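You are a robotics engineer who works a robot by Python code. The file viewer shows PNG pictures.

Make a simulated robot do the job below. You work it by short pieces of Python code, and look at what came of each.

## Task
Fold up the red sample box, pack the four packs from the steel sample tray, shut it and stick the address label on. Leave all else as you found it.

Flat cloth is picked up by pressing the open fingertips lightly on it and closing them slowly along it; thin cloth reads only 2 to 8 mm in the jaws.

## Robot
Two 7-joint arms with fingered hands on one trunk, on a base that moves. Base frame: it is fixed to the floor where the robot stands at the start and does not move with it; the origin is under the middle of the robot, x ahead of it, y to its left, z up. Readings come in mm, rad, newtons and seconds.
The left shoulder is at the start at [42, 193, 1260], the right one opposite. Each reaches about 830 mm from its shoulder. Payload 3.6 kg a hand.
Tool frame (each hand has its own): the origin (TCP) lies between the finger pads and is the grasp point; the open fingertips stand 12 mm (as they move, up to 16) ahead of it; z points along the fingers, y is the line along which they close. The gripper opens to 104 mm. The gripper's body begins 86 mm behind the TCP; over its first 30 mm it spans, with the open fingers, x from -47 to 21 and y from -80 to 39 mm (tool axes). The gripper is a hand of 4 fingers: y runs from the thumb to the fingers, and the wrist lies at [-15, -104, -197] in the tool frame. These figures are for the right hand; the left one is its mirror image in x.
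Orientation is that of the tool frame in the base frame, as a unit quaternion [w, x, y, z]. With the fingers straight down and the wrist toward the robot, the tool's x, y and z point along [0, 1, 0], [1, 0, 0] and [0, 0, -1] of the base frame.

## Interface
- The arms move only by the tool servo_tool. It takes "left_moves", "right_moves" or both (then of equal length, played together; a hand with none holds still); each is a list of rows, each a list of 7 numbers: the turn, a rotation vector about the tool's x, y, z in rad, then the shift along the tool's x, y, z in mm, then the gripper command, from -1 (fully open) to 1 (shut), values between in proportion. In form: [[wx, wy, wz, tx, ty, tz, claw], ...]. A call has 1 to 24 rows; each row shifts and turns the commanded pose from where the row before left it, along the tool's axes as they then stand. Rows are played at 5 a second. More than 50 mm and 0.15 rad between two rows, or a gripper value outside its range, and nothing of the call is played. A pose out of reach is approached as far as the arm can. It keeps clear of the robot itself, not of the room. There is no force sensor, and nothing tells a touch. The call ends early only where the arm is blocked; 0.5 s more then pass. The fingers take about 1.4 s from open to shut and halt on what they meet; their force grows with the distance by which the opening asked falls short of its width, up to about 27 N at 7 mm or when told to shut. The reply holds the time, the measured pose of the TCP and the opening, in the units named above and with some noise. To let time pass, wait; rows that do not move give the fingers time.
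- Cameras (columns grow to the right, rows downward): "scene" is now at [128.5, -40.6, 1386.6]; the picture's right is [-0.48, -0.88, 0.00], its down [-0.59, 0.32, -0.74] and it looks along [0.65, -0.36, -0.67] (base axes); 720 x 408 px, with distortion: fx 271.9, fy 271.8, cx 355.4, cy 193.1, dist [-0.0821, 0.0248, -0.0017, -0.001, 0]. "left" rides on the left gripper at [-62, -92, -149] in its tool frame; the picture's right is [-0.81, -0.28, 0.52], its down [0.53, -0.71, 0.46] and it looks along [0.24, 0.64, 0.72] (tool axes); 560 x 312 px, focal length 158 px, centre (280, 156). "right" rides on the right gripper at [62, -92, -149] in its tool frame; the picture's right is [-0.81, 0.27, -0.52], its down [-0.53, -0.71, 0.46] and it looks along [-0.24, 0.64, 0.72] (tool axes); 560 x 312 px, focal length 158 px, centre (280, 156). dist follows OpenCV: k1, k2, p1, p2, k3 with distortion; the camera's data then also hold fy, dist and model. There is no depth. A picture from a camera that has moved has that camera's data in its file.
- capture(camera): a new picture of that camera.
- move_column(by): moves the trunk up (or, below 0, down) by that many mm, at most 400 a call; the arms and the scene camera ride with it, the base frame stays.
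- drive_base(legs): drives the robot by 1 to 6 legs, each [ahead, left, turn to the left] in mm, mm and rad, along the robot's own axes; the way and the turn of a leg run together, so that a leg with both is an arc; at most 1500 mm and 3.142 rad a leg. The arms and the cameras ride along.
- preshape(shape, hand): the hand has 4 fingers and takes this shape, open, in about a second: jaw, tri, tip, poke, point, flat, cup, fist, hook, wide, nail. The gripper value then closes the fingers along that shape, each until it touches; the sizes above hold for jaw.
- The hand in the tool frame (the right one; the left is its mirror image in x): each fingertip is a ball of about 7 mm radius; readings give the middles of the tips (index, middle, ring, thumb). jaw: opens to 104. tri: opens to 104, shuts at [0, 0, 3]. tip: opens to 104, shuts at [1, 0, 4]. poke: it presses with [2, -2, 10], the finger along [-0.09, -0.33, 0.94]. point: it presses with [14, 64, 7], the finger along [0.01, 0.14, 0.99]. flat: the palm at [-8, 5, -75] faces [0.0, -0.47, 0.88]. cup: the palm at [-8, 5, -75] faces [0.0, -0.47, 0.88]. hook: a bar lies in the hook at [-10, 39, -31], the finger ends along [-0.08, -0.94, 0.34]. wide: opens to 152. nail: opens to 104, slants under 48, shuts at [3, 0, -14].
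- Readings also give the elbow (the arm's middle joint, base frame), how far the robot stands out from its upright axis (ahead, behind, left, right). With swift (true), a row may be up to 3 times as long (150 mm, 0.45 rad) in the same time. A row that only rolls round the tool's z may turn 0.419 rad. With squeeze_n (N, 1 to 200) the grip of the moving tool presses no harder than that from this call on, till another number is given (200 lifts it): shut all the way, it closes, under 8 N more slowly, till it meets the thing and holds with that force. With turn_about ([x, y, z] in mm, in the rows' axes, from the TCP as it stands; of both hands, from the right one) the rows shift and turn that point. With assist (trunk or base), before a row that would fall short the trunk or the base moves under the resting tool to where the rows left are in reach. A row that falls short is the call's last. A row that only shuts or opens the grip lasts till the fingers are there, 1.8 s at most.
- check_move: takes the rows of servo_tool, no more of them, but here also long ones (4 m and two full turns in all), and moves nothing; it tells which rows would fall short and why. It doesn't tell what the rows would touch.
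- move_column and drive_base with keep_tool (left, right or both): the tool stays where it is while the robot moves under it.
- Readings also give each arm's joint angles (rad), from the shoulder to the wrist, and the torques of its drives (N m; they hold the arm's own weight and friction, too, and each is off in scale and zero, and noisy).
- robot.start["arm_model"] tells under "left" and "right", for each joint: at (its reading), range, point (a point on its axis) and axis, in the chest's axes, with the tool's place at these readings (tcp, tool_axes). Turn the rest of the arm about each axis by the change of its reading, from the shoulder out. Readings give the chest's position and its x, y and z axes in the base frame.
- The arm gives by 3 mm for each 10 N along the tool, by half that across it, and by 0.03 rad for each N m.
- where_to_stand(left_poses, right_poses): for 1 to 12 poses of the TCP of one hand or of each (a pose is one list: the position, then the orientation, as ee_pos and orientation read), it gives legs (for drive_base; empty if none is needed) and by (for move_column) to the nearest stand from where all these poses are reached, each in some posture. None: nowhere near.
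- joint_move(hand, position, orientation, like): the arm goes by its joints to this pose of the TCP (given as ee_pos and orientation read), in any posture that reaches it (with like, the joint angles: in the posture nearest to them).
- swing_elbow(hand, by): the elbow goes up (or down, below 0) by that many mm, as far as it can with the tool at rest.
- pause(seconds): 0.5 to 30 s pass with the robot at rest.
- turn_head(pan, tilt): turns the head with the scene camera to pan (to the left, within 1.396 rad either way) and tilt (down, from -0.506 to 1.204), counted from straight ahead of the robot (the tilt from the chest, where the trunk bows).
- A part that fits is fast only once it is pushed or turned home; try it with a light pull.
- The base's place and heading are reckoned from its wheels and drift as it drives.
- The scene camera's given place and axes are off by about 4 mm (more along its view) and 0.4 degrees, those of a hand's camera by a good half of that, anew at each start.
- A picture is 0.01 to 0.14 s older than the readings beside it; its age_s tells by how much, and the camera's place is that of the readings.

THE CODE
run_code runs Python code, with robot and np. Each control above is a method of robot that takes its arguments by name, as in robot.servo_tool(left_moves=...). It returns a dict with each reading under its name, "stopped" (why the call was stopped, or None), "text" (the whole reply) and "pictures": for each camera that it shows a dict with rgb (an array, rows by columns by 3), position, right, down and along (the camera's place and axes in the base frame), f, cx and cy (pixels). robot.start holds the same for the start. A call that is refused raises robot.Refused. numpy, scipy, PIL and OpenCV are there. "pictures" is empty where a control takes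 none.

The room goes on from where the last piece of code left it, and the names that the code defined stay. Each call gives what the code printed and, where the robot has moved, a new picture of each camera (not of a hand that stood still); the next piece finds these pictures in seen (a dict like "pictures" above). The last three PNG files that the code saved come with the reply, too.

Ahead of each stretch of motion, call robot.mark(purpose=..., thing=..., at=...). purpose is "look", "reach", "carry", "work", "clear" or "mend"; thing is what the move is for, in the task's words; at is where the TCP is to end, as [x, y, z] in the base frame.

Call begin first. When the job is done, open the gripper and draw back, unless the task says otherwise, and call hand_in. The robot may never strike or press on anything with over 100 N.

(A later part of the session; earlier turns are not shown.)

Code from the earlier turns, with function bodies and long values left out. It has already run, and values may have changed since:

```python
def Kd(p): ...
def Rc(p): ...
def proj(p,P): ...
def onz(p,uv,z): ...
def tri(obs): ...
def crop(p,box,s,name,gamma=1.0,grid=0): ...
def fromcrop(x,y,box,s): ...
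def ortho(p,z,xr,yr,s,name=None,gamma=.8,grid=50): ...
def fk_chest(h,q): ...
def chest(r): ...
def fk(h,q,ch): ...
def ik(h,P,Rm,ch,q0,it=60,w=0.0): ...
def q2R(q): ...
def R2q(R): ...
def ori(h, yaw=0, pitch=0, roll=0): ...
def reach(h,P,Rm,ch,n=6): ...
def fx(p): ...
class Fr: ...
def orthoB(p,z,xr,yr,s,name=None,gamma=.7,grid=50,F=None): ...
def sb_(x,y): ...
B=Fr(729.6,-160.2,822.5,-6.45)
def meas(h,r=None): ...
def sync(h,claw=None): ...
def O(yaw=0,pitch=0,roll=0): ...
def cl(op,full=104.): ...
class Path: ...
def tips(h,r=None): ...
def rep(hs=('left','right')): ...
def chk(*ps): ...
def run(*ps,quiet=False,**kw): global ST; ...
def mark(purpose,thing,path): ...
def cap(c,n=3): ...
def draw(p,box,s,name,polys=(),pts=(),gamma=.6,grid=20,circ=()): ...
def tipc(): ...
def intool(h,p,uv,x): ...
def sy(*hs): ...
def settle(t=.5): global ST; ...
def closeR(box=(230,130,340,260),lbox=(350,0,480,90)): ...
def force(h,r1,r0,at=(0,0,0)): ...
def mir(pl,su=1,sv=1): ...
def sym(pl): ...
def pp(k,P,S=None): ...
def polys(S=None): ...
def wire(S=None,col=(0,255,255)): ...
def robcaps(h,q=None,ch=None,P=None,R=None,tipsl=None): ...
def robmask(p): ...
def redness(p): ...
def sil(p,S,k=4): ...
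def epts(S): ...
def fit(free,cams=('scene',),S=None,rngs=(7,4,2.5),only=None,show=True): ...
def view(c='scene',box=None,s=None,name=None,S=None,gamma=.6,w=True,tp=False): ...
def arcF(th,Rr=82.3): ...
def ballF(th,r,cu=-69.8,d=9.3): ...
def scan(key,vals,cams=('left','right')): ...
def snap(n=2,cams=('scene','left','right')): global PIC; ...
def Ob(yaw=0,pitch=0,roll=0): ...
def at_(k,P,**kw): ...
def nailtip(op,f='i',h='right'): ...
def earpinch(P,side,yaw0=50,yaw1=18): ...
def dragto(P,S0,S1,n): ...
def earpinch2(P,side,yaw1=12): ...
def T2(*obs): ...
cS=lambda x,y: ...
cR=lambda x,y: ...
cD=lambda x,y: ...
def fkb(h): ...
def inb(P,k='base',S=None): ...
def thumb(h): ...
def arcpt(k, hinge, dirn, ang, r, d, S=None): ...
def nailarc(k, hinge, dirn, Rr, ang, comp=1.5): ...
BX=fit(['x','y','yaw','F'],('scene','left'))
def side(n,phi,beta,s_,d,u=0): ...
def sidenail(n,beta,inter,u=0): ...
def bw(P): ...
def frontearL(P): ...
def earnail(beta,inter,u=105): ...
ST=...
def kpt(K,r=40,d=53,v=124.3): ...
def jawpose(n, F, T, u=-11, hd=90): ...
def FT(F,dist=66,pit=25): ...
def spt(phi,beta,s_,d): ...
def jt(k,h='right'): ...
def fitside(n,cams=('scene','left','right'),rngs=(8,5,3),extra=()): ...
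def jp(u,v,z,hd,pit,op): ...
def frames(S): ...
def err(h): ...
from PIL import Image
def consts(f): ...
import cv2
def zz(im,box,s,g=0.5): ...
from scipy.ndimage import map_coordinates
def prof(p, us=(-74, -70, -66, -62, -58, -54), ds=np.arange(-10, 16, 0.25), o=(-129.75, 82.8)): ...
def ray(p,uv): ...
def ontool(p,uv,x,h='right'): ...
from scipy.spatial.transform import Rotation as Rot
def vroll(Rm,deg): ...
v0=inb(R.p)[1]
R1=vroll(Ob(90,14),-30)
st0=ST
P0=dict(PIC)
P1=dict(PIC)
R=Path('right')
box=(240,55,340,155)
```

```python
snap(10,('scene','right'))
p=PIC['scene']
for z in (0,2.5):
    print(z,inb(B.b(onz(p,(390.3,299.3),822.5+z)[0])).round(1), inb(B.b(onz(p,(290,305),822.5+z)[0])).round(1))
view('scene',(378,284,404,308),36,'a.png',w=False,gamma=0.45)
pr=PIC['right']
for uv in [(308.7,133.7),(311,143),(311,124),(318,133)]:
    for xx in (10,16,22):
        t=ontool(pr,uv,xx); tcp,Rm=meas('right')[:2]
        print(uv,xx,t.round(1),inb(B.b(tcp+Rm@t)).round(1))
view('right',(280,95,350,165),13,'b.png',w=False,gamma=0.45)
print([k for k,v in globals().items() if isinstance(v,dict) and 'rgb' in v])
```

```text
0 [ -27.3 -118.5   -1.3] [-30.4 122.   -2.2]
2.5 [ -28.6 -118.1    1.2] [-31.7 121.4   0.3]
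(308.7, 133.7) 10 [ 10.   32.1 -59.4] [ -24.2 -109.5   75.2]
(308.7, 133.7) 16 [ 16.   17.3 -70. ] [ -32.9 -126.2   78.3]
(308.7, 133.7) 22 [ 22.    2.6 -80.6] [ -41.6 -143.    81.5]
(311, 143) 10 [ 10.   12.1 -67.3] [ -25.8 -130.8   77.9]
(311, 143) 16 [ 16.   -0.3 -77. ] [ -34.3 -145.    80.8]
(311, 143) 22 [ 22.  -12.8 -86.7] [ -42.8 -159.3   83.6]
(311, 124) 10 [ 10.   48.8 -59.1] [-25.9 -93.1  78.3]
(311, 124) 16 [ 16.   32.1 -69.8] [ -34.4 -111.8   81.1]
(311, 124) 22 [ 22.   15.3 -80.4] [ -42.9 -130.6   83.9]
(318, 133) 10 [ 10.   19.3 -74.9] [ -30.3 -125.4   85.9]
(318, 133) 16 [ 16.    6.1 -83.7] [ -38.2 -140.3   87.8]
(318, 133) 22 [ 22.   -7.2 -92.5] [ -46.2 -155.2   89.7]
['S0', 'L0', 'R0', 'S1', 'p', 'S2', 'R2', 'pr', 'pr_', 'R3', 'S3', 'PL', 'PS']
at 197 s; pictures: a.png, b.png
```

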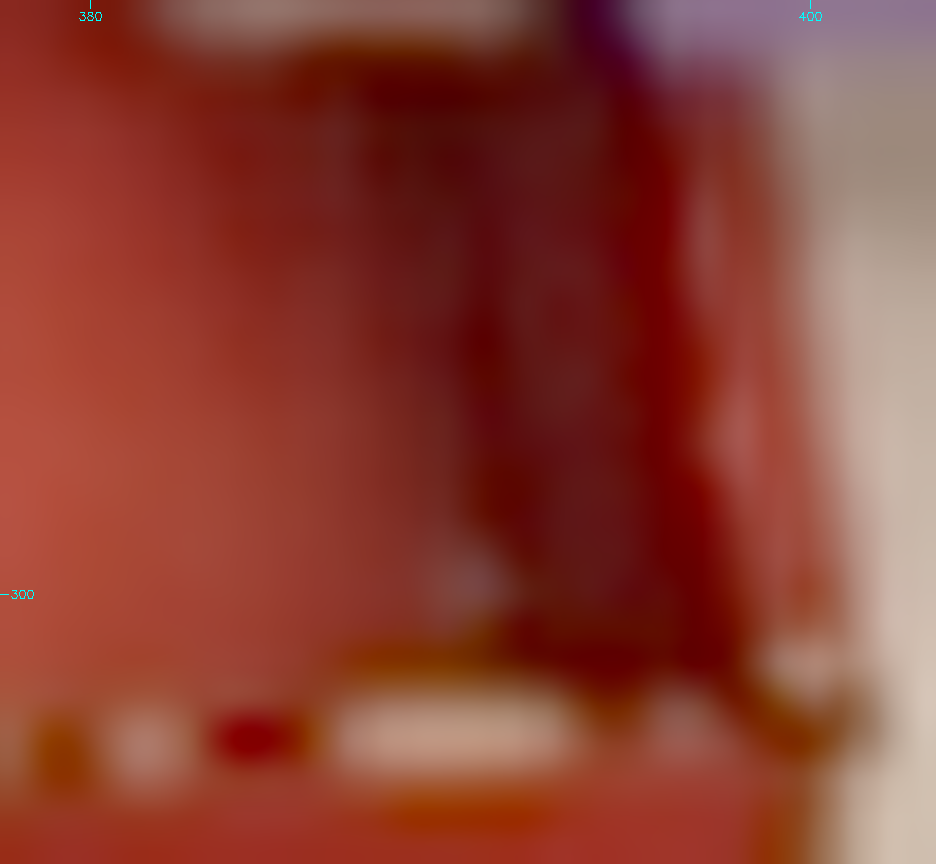

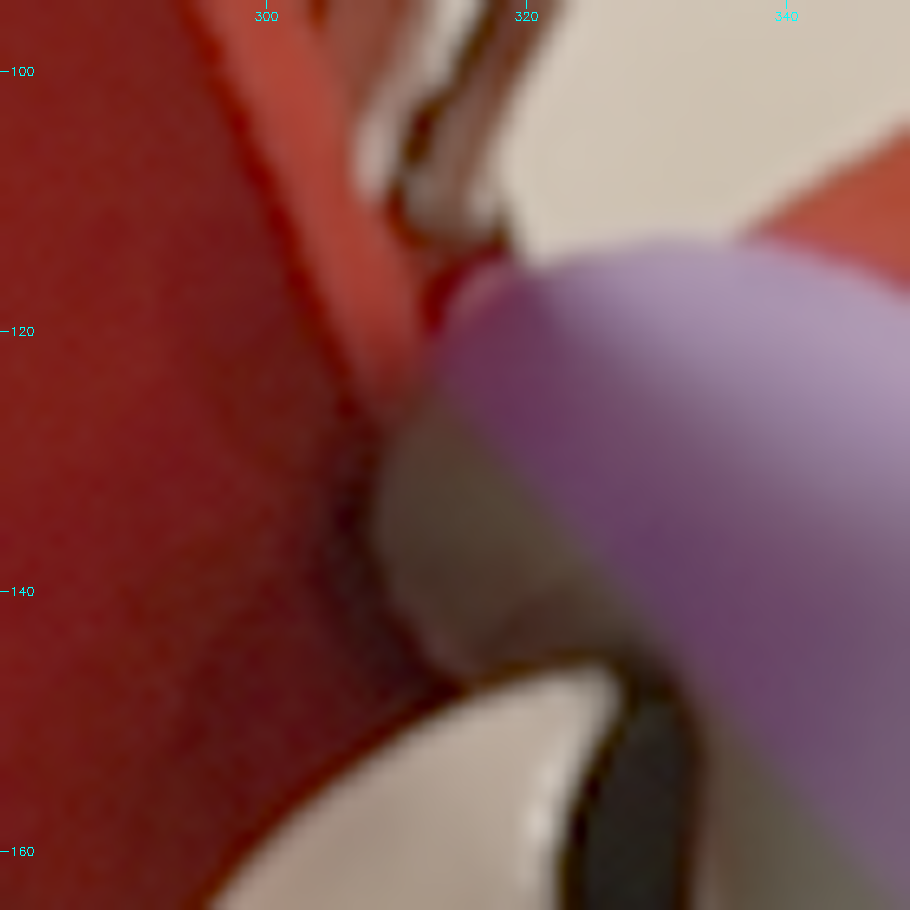

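```python
ims=[]
for k in ['L0','R0','R2','R3','PL','pr_']:
    im=np.uint8(np.clip(globals()[k]['rgb'],0,255)); im=cv2.resize(im,(560,312)); im=im.copy(); cv2.putText(im,k,(5,20),0,0.7,(0,255,255),2); ims.append(im)
Image.fromarray(np.vstack([np.hstack(ims[:3]),np.hstack(ims[3:])])).save('a.png')
ims=[]
for k in ['S1','S2','S3','PS']:
    im=np.uint8(np.clip(globals()[k]['rgb'],0,255)).copy(); cv2.putText(im,k,(5,20),0,0.7,(0,255,255),2); ims.append(im)
Image.fromarray(np.vstack([np.hstack(ims[:2]),np.hstack(ims[2:])])).save('b.png')
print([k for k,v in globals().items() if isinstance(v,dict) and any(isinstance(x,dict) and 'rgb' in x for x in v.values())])
```

```text
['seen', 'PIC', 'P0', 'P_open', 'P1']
at 197 s; pictures: a.png, b.png
```

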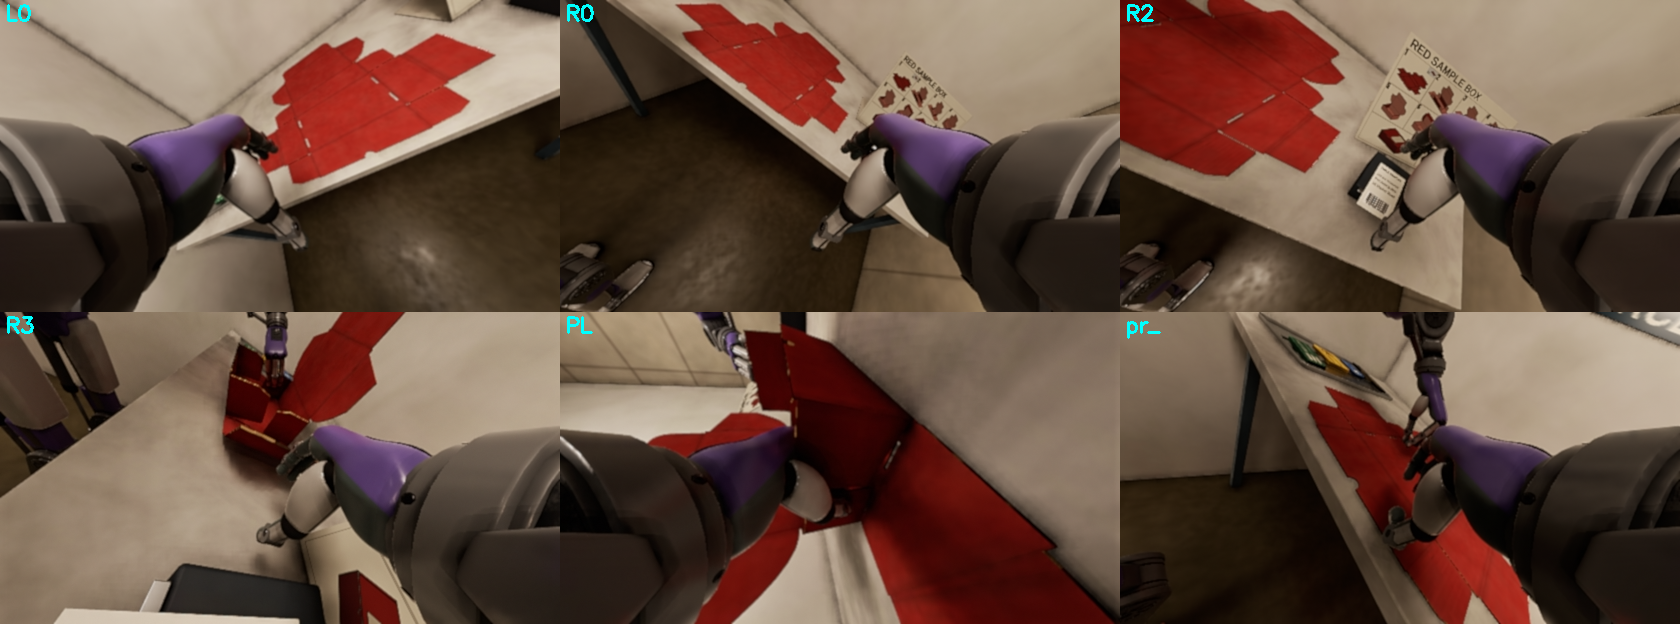

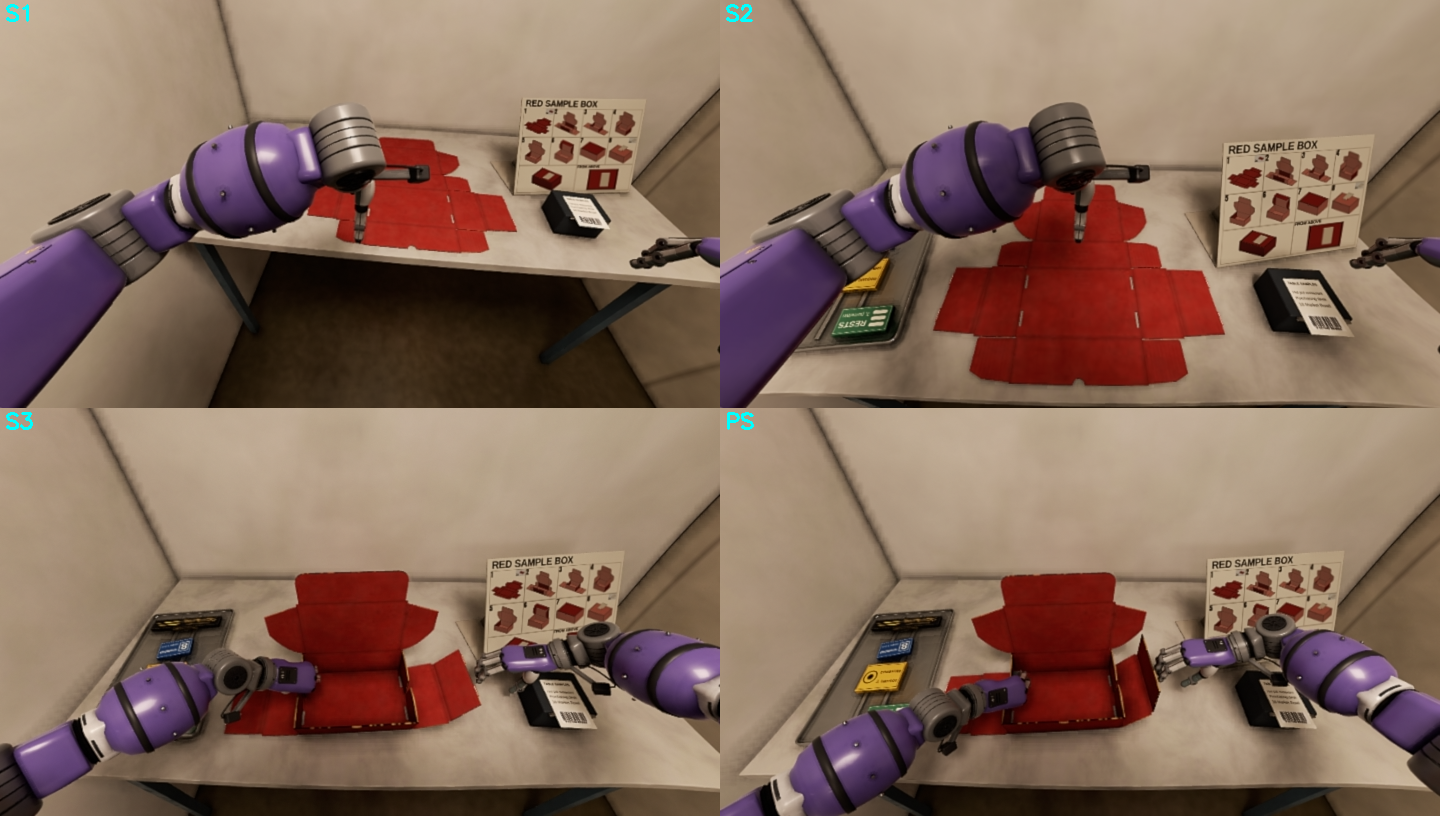

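```python
def rect(p,z,ur,vr,s):
    us=np.arange(ur[1],ur[0],-1/s); vs=np.arange(vr[1],vr[0],-1/s)
    U,V=np.meshgrid(us,vs,indexing='ij')
    P=np.c_[U.ravel(),V.ravel(),np.full(U.size,z)]
    W=np.array(B.w(P)) if np.array(B.w(P[:2])).shape==(2,3) else None
    uv=proj(p,W)
    im=np.stack([map_coordinates(np.asarray(p['rgb'],float)[...,c],[uv[:,1],uv[:,0]],order=3) for c in range(3)],-1).reshape(U.shape+(3,))
    return im,us,vs
ims=[]
for k in ['S2','R2']:
    im,us,vs=rect(globals()[k],2.5,(-95,95),(-315,-100),4)
    ims.append(np.uint8(np.clip(im,0,255)))
    lum=im@np.array([.3,.59,.11])
    for (a,b) in [(-52,-34),(34,52),(-15,15)]:
        m=(us>a)&(us<b); pr_l=lum[m].mean(0)
        print(k,(a,b),'slot',' '.join(f'{v:.0f}:{x:.0f}' for v,x in zip(vs[48:140:4],pr_l[48:140:4])))
        print(k,(a,b),'edge',' '.join(f'{v:.0f}:{x:.0f}' for v,x in zip(vs[760::4],pr_l[760::4])))
Image.fromarray(np.hstack(ims)).save('a.png')
```

```text
S2 (-52, -34) slot -112:65 -113:65 -114:64 -115:62 -116:63 -117:71 -118:89 -119:113 -120:135 -121:146 -122:140 -123:118 -124:90 -125:68 -126:55 -127:52 -128:55 -129:61 -130:65 -131:67 -132:69 -133:69 -134:70
S2 (-52, -34) edge -290:72 -291:73 -292:73 -293:72 -294:71 -295:70 -296:74 -297:88 -298:112 -299:138 -300:155 -301:159 -302:158 -303:157 -304:159 -305:161 -306:162 -307:163 -308:164 -309:164 -310:165 -311:165 -312:165 -313:165 -314:166
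S2 (34, 52) slot -112:68 -113:67 -114:66 -115:66 -116:70 -117:79 -118:94 -119:114 -120:130 -121:135 -122:125 -123:104 -124:83 -125:67 -126:58 -127:55 -128:56 -129:59 -130:63 -131:65 -132:67 -133:69 -134:70
S2 (34, 52) edge -290:74 -291:74 -292:73 -293:71 -294:70 -295:72 -296:82 -297:101 -298:126 -299:149 -300:162 -301:165 -302:165 -303:166 -304:168 -305:171 -306:172 -307:173 -308:174 -309:174 -310:173 -311:173 -312:173 -313:173 -314:174
S2 (-15, 15) slot -112:70 -113:70 -114:70 -115:70 -116:71 -117:71 -118:71 -119:71 -120:71 -121:71 -122:70 -123:69 -124:67 -125:65 -126:63 -127:61 -128:62 -129:64 -130:66 -131:68 -132:70 -133:71 -134:72
S2 (-15, 15) edge -290:75 -291:75 -292:75 -293:74 -294:74 -295:80 -296:92 -297:113 -298:136 -299:156 -300:167 -301:170 -302:169 -303:169 -304:169 -305:169 -306:169 -307:169 -308:169 -309:169 -310:169 -311:169 -312:169 -313:169 -314:169
R2 (-52, -34) slot -112:64 -113:65 -114:65 -115:65 -116:63 -117:63 -118:69 -119:85 -120:107 -121:123 -122:127 -123:115 -124:94 -125:71 -126:56 -127:51 -128:54 -129:59 -130:62 -131:65 -132:66 -133:67 -134:68
R2 (-52, -34) edge -290:67 -291:67 -292:67 -293:66 -294:66 -295:72 -296:85 -297:105 -298:125 -299:138 -300:143 -301:141 -302:140 -303:142 -304:145 -305:148 -306:150 -307:152 -308:153 -309:154 -310:155 -311:156 -312:157 -313:157 -314:158
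R2 (34, 52) slot -112:69 -113:69 -114:68 -115:67 -116:69 -117:76 -118:89 -119:105 -120:119 -121:123 -122:118 -123:103 -124:85 -125:69 -126:59 -127:56 -128:58 -129:62 -130:64 -131:67 -132:68 -133:69 -134:69
R2 (34, 52) edge -290:68 -291:68 -292:67 -293:69 -294:75 -295:88 -296:104 -297:121 -298:135 -299:145 -300:150 -301:152 -302:154 -303:157 -304:160 -305:163 -306:165 -307:165 -308:166 -309:166 -310:166 -311:166 -312:166 -313:166 -314:166
R2 (-15, 15) slot -112:68 -113:68 -114:68 -115:68 -116:69 -117:69 -118:69 -119:69 -120:69 -121:68 -122:67 -123:65 -124:63 -125:60 -126:59 -127:60 -128:62 -129:65 -130:67 -131:69 -132:70 -133:71 -134:72
R2 (-15, 15) edge -290:70 -291:70 -292:70 -293:70 -294:74 -295:84 -296:99 -297:118 -298:135 -299:150 -300:158 -301:162 -302:163 -303:163 -304:162 -305:162 -306:161 -307:161 -308:161 -309:162 -310:162 -311:162 -312:163 -313:163 -314:163
at 197 s; pictures: a.png
```

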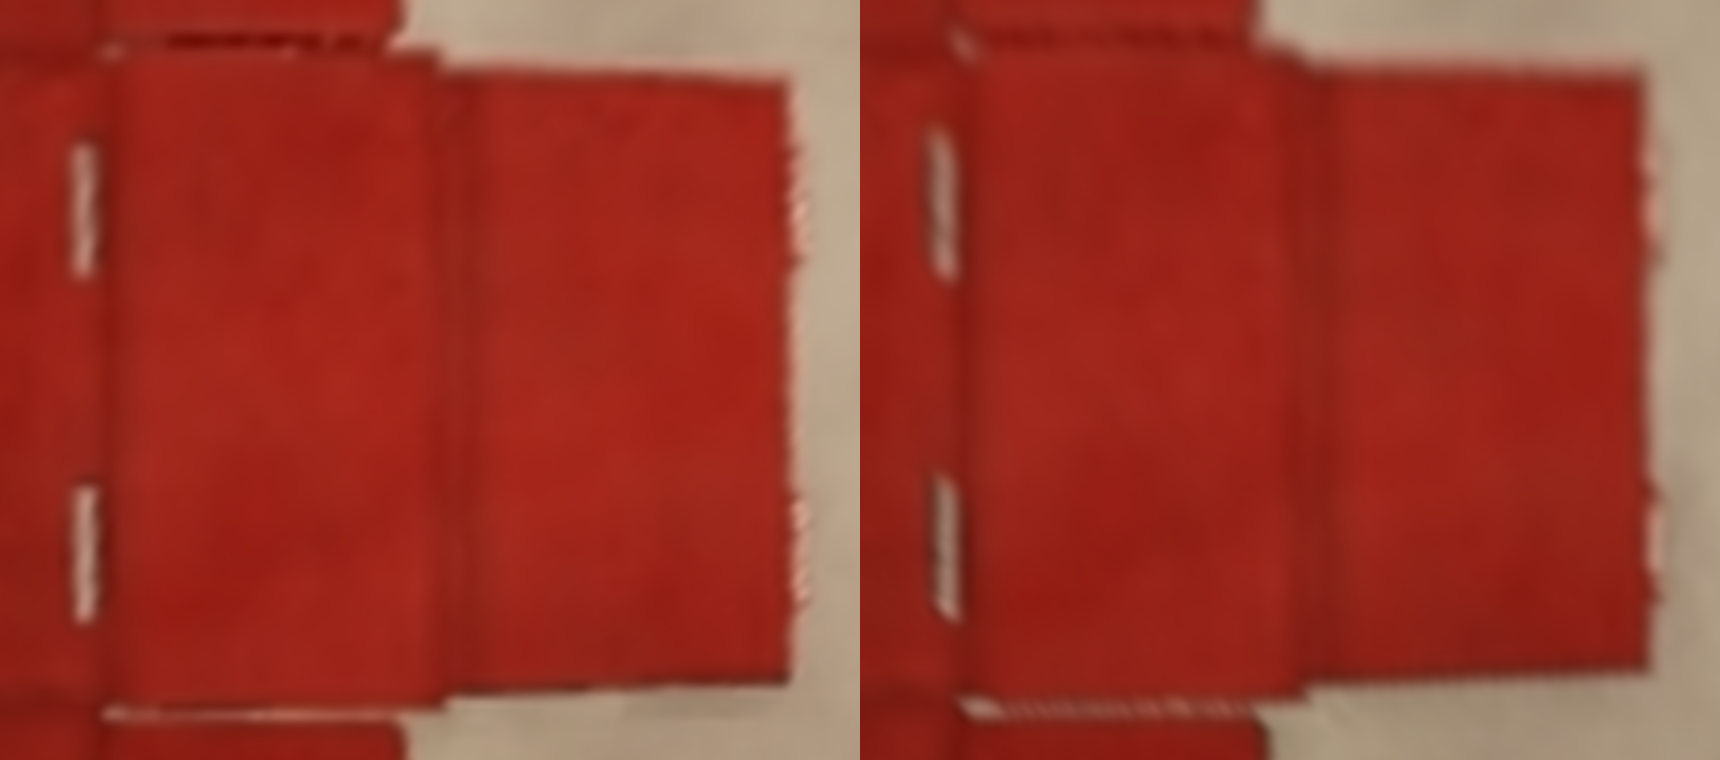

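```python
R=Path('right'); print(inb(R.p))
R2_=vroll(Ob(90,2),-30)
R.to(bw(np.array([16,v0,28])),c=cl(19),n=2)
R.to(bw(np.array([16,v0,32])),R2_,n=2)
R.to(bw(np.array([16,v0,17])),n=4).wait(1)
print(chk(R))
mark('mend','press the top of the right inner wall of the red sample box down',R)
run(R); print(force('right',ST,st0))
snap(3)
for nm,p in (('now',PIC['right']),):
    ds,I,el,cam=prof(p)
    print(nm,'elev',round(el,1),cam.round(1))
    print(' '.join(f'{d:.1f}:{i:.0f}' for d,i in zip(ds[::2],I[::2])))
view('right',(220,40,350,170),7,'a.png',w=False,gamma=0.45)
view('scene',(340,220,440,330),9,'b.png',w=False)
```

```text
[  16.   -127.09   15.  ]
check 9 : every row is in reach
right fingertips at the last pose, as now bent (base frame): [[739.0, -235.0, 838.0], [754.0, -236.0, 846.0], [766.0, -236.0, 857.0], [742.0, -255.0, 841.0]]
every row is in reach
right fingertips at the last pose, as now bent (base frame): [[739.0, -235.0, 838.0], [754.0, -236.0, 846.0], [766.0, -236.0, 857.0], [742.0, -255.0, 841.0]]
t 199.4 stopped None chest [287.4, -109.7, 1315.0]
right tcp [ 23.97 -85.65  20.8 ] err [ 2.32 -2.07  2.5 ] rot [-0.19  0.23 -0.19] op 20.0 jaw
   tips [[19.5, -68.8, 15.0], [34.1, -68.0, 22.9], [46.8, -66.1, 35.0], [27.2, -103.9, 17.6]] 
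   local [[5.9, 17.0, 3.9], [-10.8, 16.8, 4.3], [-27.9, 18.1, 0.2], [-0.2, -18.5, 3.2]] 
   q [0.871, 0.756, -1.346, 1.541, 1.403, -0.431, -1.29] tq [6.75, 5.53, 2.72, 2.47, -0.05, -0.18, 0.02] elbow [-247. -380.  315.]
(array([-3.72, -3.97, 10.53]), array([ 1.53, -1.57,  0.56, -0.29, -0.21, -0.31, -0.04]))
now elev 19.7 [-107.4 -224.7  116.7]
-10.0:49 -9.5:49 -9.0:48 -8.5:48 -8.0:48 -7.5:47 -7.0:47 -6.5:46 -6.0:46 -5.5:46 -5.0:45 -4.5:44 -4.0:44 -3.5:44 -3.0:44 -2.5:47 -2.0:55 -1.5:68 -1.0:82 -0.5:94 0.0:100 0.5:102 1.0:104 1.5:106 2.0:106 2.5:105 3.0:103 3.5:100 4.0:95 4.5:86 5.0:69 5.5:52 6.0:42 6.5:43 7.0:48 7.5:51 8.0:52 8.5:52 9.0:49 9.5:46 10.0:43 10.5:41 11.0:40 11.5:40 12.0:40 12.5:41 13.0:41 13.5:42 14.0:43 14.5:44 15.0:46 15.5:47
at 199 s; pictures: scene, right, a.png, b.png
```

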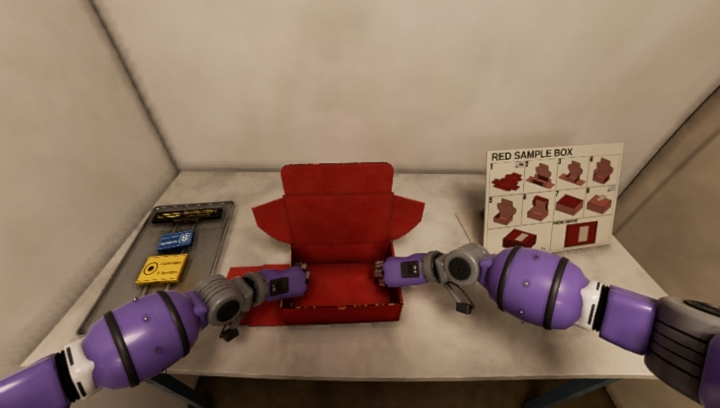

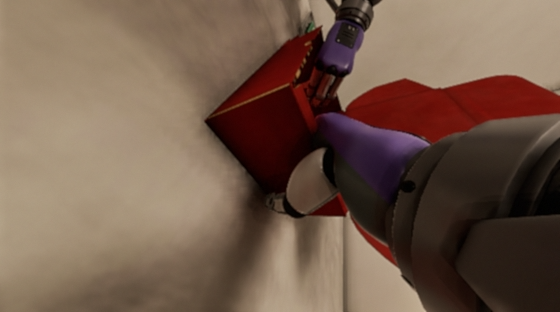

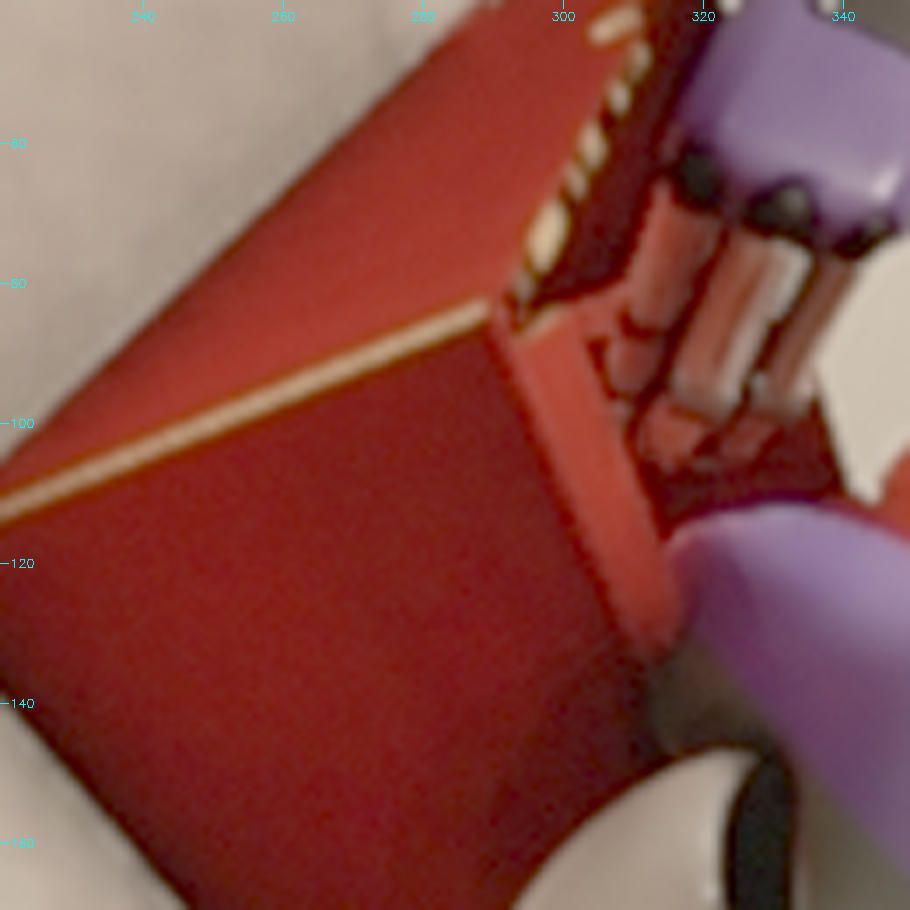

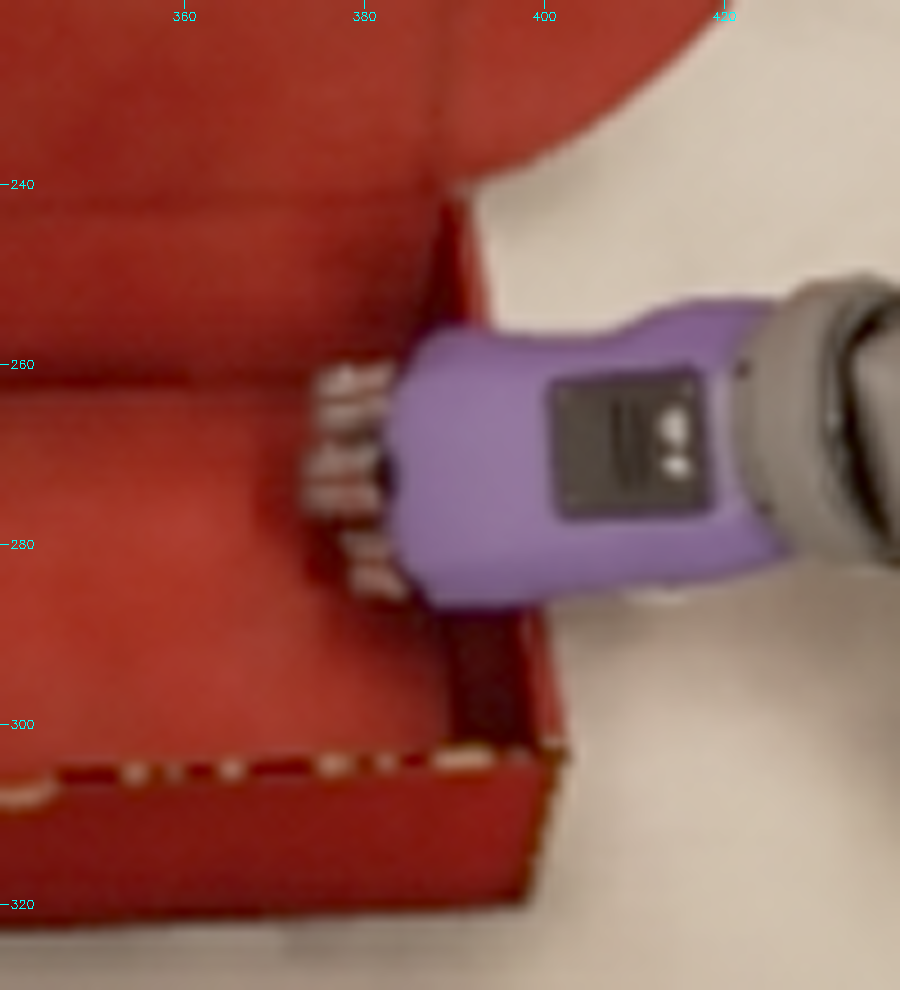

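```python
st1=ST
R=Path('right')
R3_=vroll(Ob(90,2),-45)
R.to(bw(np.array([31,v0-1,26])),R3_,n=6).wait(1)
print(chk(R)[:60] if isinstance(chk(R),str) else '')
mark('mend','press the top of the right inner wall of the red sample box down',R)
run(R); print(force('right',ST,st1,at=(12,8,-80)))
snap(3)
def band(us=(-74,-70,-66,-62,-58)):
    ds,I,el,cam=prof(PIC['right'],us=us)
    print('elev',round(el,1),cam.round(1))
    print(' '.join(f'{d:.1f}:{i:.0f}' for d,i in zip(ds[10:80:2],I[10:80:2])))
band()
view('right',(220,40,380,200),6,'a.png',w=False,gamma=0.45)
view('scene',(340,220,440,330),9,'b.png',w=False)
```

```text
check 7 : every row is in reach
right fingertips at the last pose, as now bent (base frame): [[757.0, -232.0, 844.0], [769.0, -233.0, 856.0], [778.0, -232.0, 871.0], [759.0, -267.0, 848.0]]
check 7 : every row is in reach
right fingertips at the last pose, as now bent (base frame): [[757.0, -232.0, 844.0], [769.0, -233.0, 856.0], [778.0, -232.0, 871.0], [759.0, -267.0, 848.0]]
every row is in reach
right fingertips at the last pose, as 
t 200.9 stopped None chest [286.6, -110.3, 1314.5]
right tcp [ 38.14 -82.74  34.3 ] err [1.45 0.87 7.  ] rot [ 0.42  1.51 -0.24] op 18.9 jaw
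   tips [[35.1, -65.7, 28.0], [47.5, -65.3, 39.2], [57.3, -64.4, 54.3], [42.0, -100.9, 31.5]] 
   local [[5.9, 17.0, 3.9], [-10.8, 16.8, 4.3], [-28.3, 17.4, 0.2], [-0.2, -18.5, 3.2]] 
   q [0.764, 0.775, -1.278, 1.593, 1.145, -0.244, -1.251] tq [3.92, 9.6, 0.62, -1.2, -0.57, -0.99, -0.55] elbow [-262. -388.  300.]
(array([-2.33,  4.96,  8.25]), array([-0.46,  0.44, -0.47,  0.35,  0.07,  0.22, -0.26]))
elev 8.2 [-112.8 -224.5   96.4]
-7.5:42 -7.0:41 -6.5:40 -6.0:40 -5.5:40 -5.0:39 -4.5:38 -4.0:38 -3.5:37 -3.0:37 -2.5:37 -2.0:40 -1.5:48 -1.0:60 -0.5:74 0.0:87 0.5:94 1.0:97 1.5:99 2.0:99 2.5:98 3.0:95 3.5:88 4.0:76 4.5:58 5.0:44 5.5:36 6.0:34 6.5:35 7.0:38 7.5:45 8.0:67 8.5:97 9.0:119 9.5:128
at 201 s; pictures: scene, right, a.png, b.png
```

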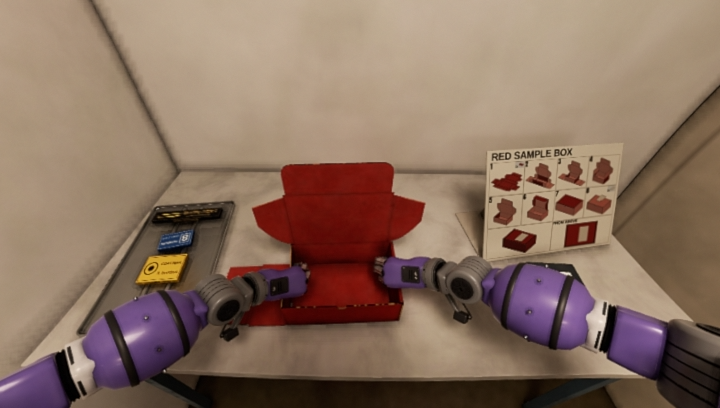

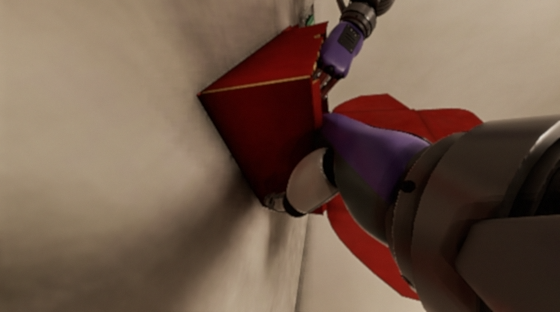

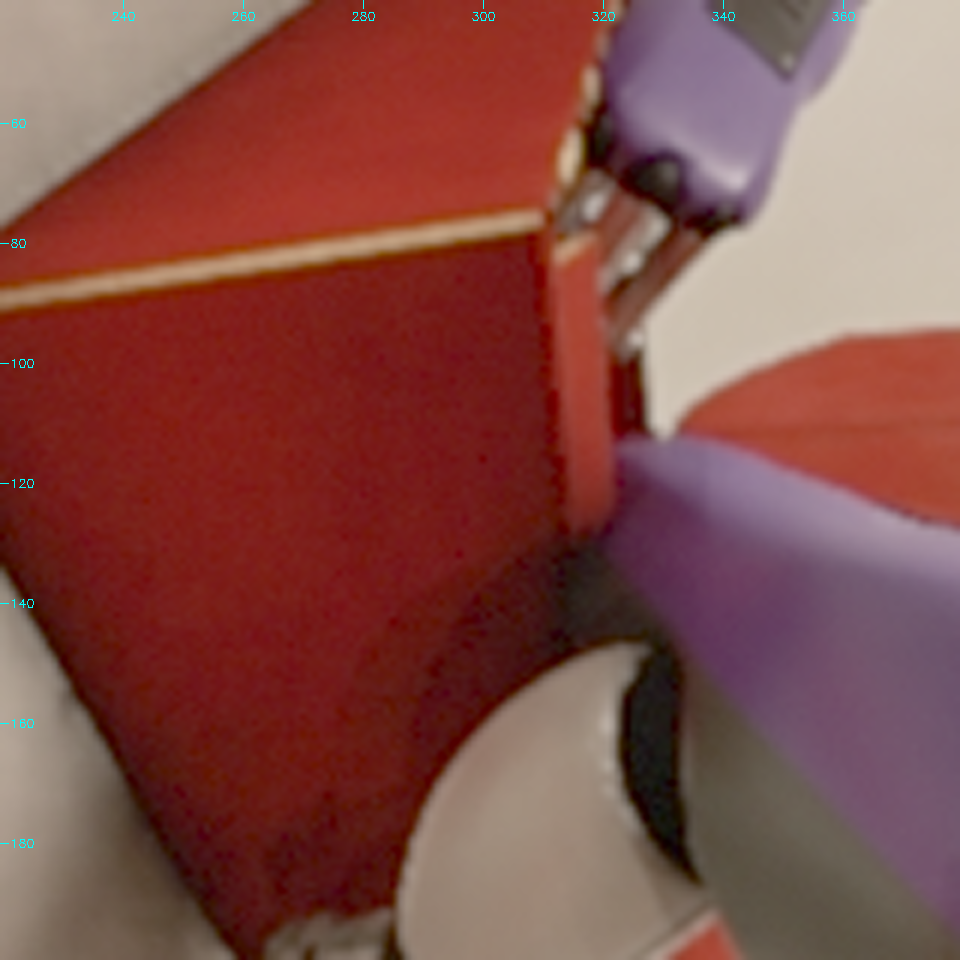

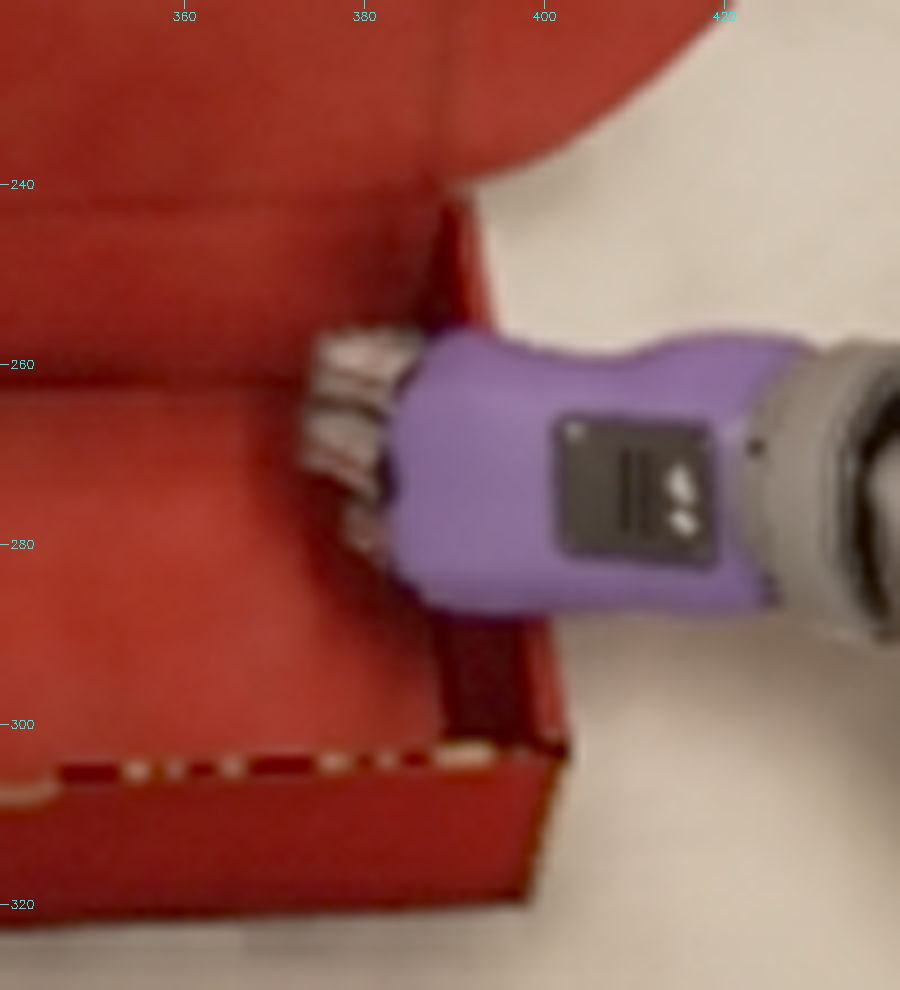

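```python
P2=dict(PIC)
R=Path('right'); R.by((0,0,-3),c=cl(14),n=1).wait(1)
for o in (10.5,7,3.5):
    R.to(c=cl(o),n=1).wait(1)
mark('work','press the right inner wall of the red sample box out against the ears and its top down',R)
run(R); print(force('right',ST,st1,at=(12,8,-80)))
snap(3); band()
box=(285,60,345,140)
Image.fromarray(np.hstack([zz(P2['right']['rgb'],box,11),zz(PIC['right']['rgb'],box,11)])).save('a.png')
view('scene',(340,220,440,330),9,'b.png',w=False)
```

```text
t 202.6 stopped None chest [286.2, -109.8, 1314.4]
right tcp [ 39.44 -83.6   31.8 ] err [2.75 0.01 7.5 ] rot [-0.13  1.97 -0.82] op 10.8 jaw
   tips [[37.0, -74.1, 28.3], [48.0, -72.8, 37.8], [58.1, -71.8, 50.0], [40.8, -91.3, 30.9]] 
   local [[3.8, 9.6, 1.6], [-10.7, 10.3, 2.2], [-26.5, 10.9, 0.2], [-0.1, -7.8, 1.0]] 
   q [0.752, 0.766, -1.255, 1.588, 1.115, -0.265, -1.229] tq [3.32, 11.12, 1.06, -4.27, -1.23, -1.15, -0.72] elbow [-267. -385.  296.]
(array([-9.51,  5.47, 15.45]), array([-1.08,  0.55, -0.25,  0.5 , -0.06,  0.27, -0.24]))
elev 7.2 [-113.7 -222.1   94.4]
-7.5:41 -7.0:40 -6.5:39 -6.0:39 -5.5:38 -5.0:37 -4.5:38 -4.0:41 -3.5:50 -3.0:64 -2.5:79 -2.0:91 -1.5:97 -1.0:99 -0.5:100 0.0:98 0.5:87 1.0:67 1.5:51 2.0:43 2.5:40 3.0:39 3.5:41 4.0:44 4.5:44 5.0:45 5.5:55 6.0:82 6.5:114 7.0:133 7.5:141 8.0:143 8.5:142 9.0:139 9.5:135
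at 203 s; pictures: scene, right, a.png, b.png
```

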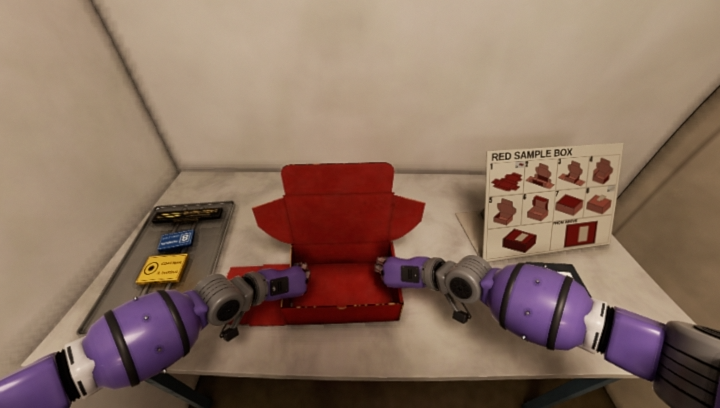

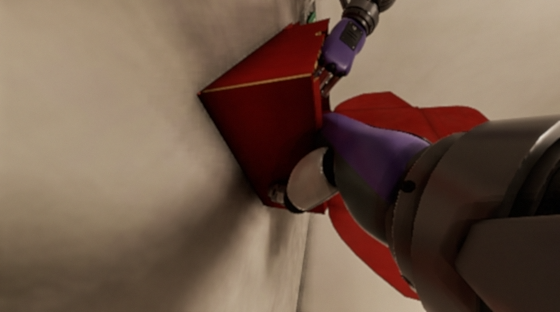

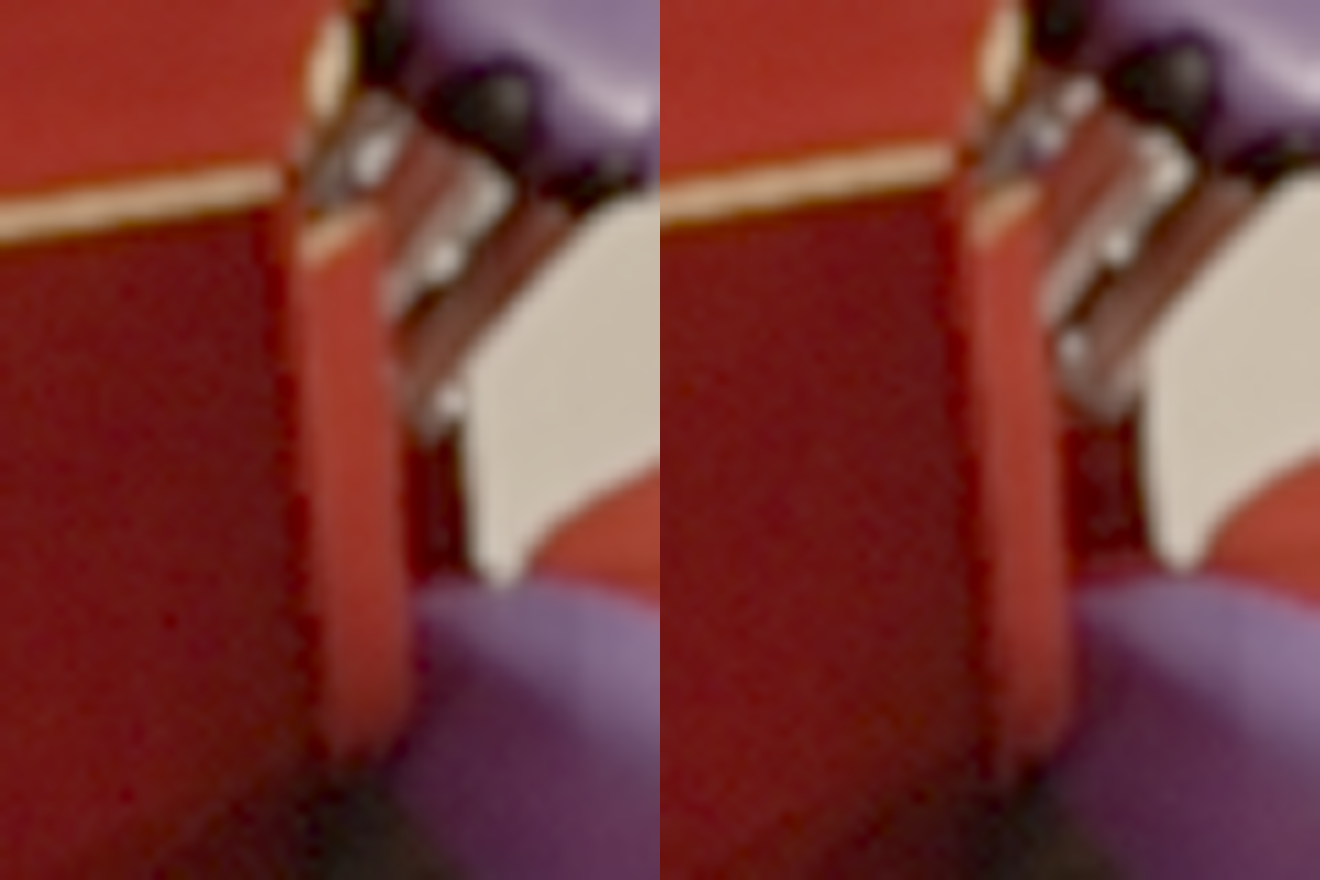

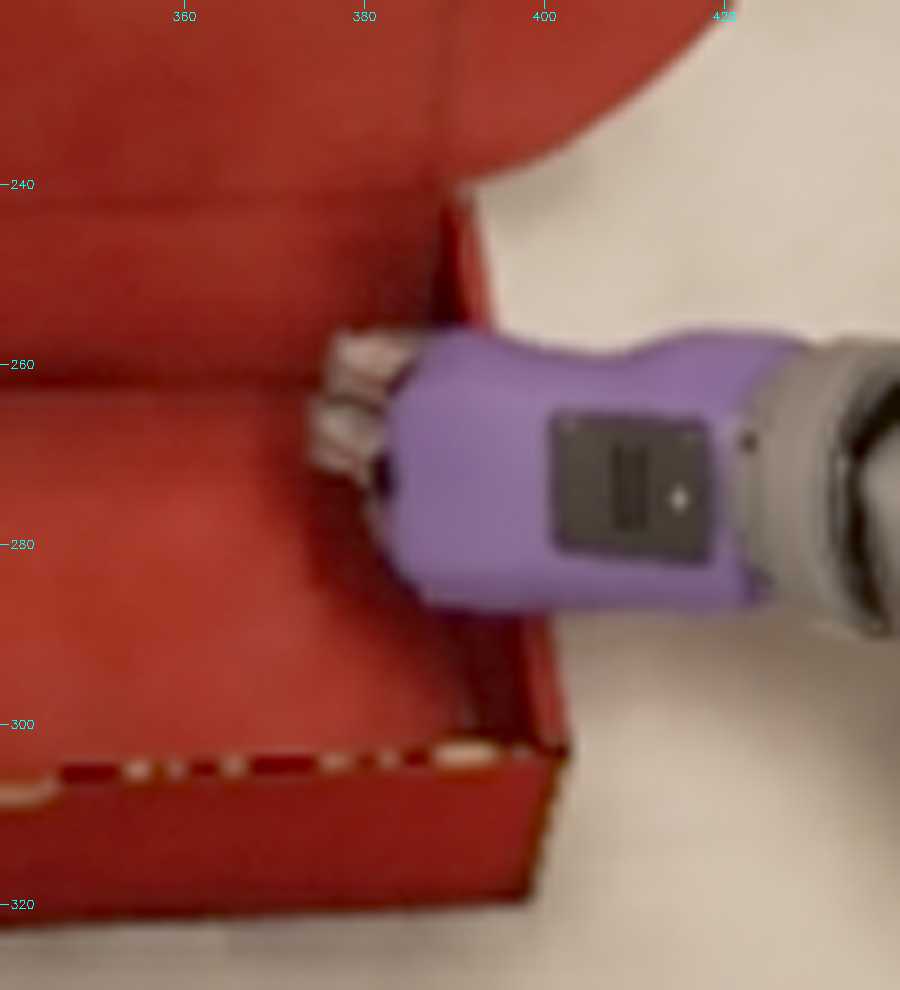

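```python
R=Path('right'); R.by((0,0,-6),n=2).wait(1)
mark('work','press the right inner wall of the red sample box home',R)
run(R); print(force('right',ST,st1,at=(12,8,-80)))
snap(3); band(); P3=dict(PIC)
R=Path('right'); R.by((0,0,5),c=cl(20),n=2).by((0,0,12),c=cl(44),n=3).wait(1)
mark('work','check that the right inner wall of the red sample box has clicked in',R)
run(R)
snap(3); band()
box=(285,60,345,140)
Image.fromarray(np.hstack([zz(P3['right']['rgb'],box,11),zz(PIC['right']['rgb'],box,11)])).save('a.png')
view('scene',(340,220,440,330),9,'b.png',w=False)
```

```text
t 203.3 stopped None chest [285.9, -108.6, 1315.3]
right tcp [ 39.02 -84.35  32.4 ] err [ 2.33 -0.74 14.1 ] rot [-0.14  2.08 -0.81] op 10.9 jaw
   tips [[36.6, -74.8, 28.9], [48.1, -72.1, 38.9], [57.7, -72.5, 50.6], [40.3, -92.1, 31.5]] 
   local [[3.8, 9.6, 1.6], [-11.5, 11.7, 2.3], [-26.5, 10.9, 0.2], [-0.1, -7.8, 1.0]] 
   q [0.756, 0.764, -1.26, 1.581, 1.127, -0.262, -1.234] tq [0.05, 14.92, -0.8, -10.35, -1.73, -2.45, -0.93] elbow [-267. -387.  297.]
(array([-13.85,  10.23,  27.34]), array([-1.28,  0.38,  0.02, -0.38,  0.23,  0.21, -0.06]))
elev 7.1 [-113.8 -221.9   94.2]
-7.5:38 -7.0:38 -6.5:37 -6.0:37 -5.5:36 -5.0:36 -4.5:36 -4.0:39 -3.5:48 -3.0:61 -2.5:75 -2.0:88 -1.5:94 -1.0:97 -0.5:97 0.0:93 0.5:80 1.0:61 1.5:49 2.0:44 2.5:38 3.0:36 3.5:38 4.0:40 4.5:39 5.0:40 5.5:56 6.0:87 6.5:115 7.0:130 7.5:136 8.0:137 8.5:134 9.0:130 9.5:128
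t 205.0 stopped None chest [286.2, -109.6, 1314.5]
right tcp [ 39.49 -86.71  37.9 ] err [ 2.8 -3.1  2.6] rot [-0.21  0.36 -0.56] op 44.1 jaw
   tips [[36.1, -58.2, 31.6], [48.7, -56.8, 43.9], [56.3, -55.5, 57.4], [42.9, -115.7, 36.2]] 
   local [[5.7, 28.5, 4.1], [-12.0, 29.2, 4.3], [-26.9, 30.2, 0.1], [-0.1, -29.2, 1.5]] 
   q [0.742, 0.78, -1.244, 1.607, 1.089, -0.251, -1.225] tq [6.63, 9.11, 3.08, 2.18, -0.1, 0.15, -0.09] elbow [-266. -389.  299.]
elev 7.2 [-113.2 -226.6   95. ]
-7.5:45 -7.0:44 -6.5:44 -6.0:43 -5.5:43 -5.0:43 -4.5:47 -4.0:55 -3.5:70 -3.0:87 -2.5:103 -2.0:111 -1.5:115 -1.0:116 -0.5:113 0.0:104 0.5:86 1.0:67 1.5:53 2.0:46 2.5:41 3.0:38 3.5:37 4.0:38 4.5:40 5.0:44 5.5:50 6.0:76 6.5:106 7.0:129 7.5:141 8.0:144 8.5:142 9.0:141 9.5:144
at 205 s; pictures: scene, right, a.png, b.png
```

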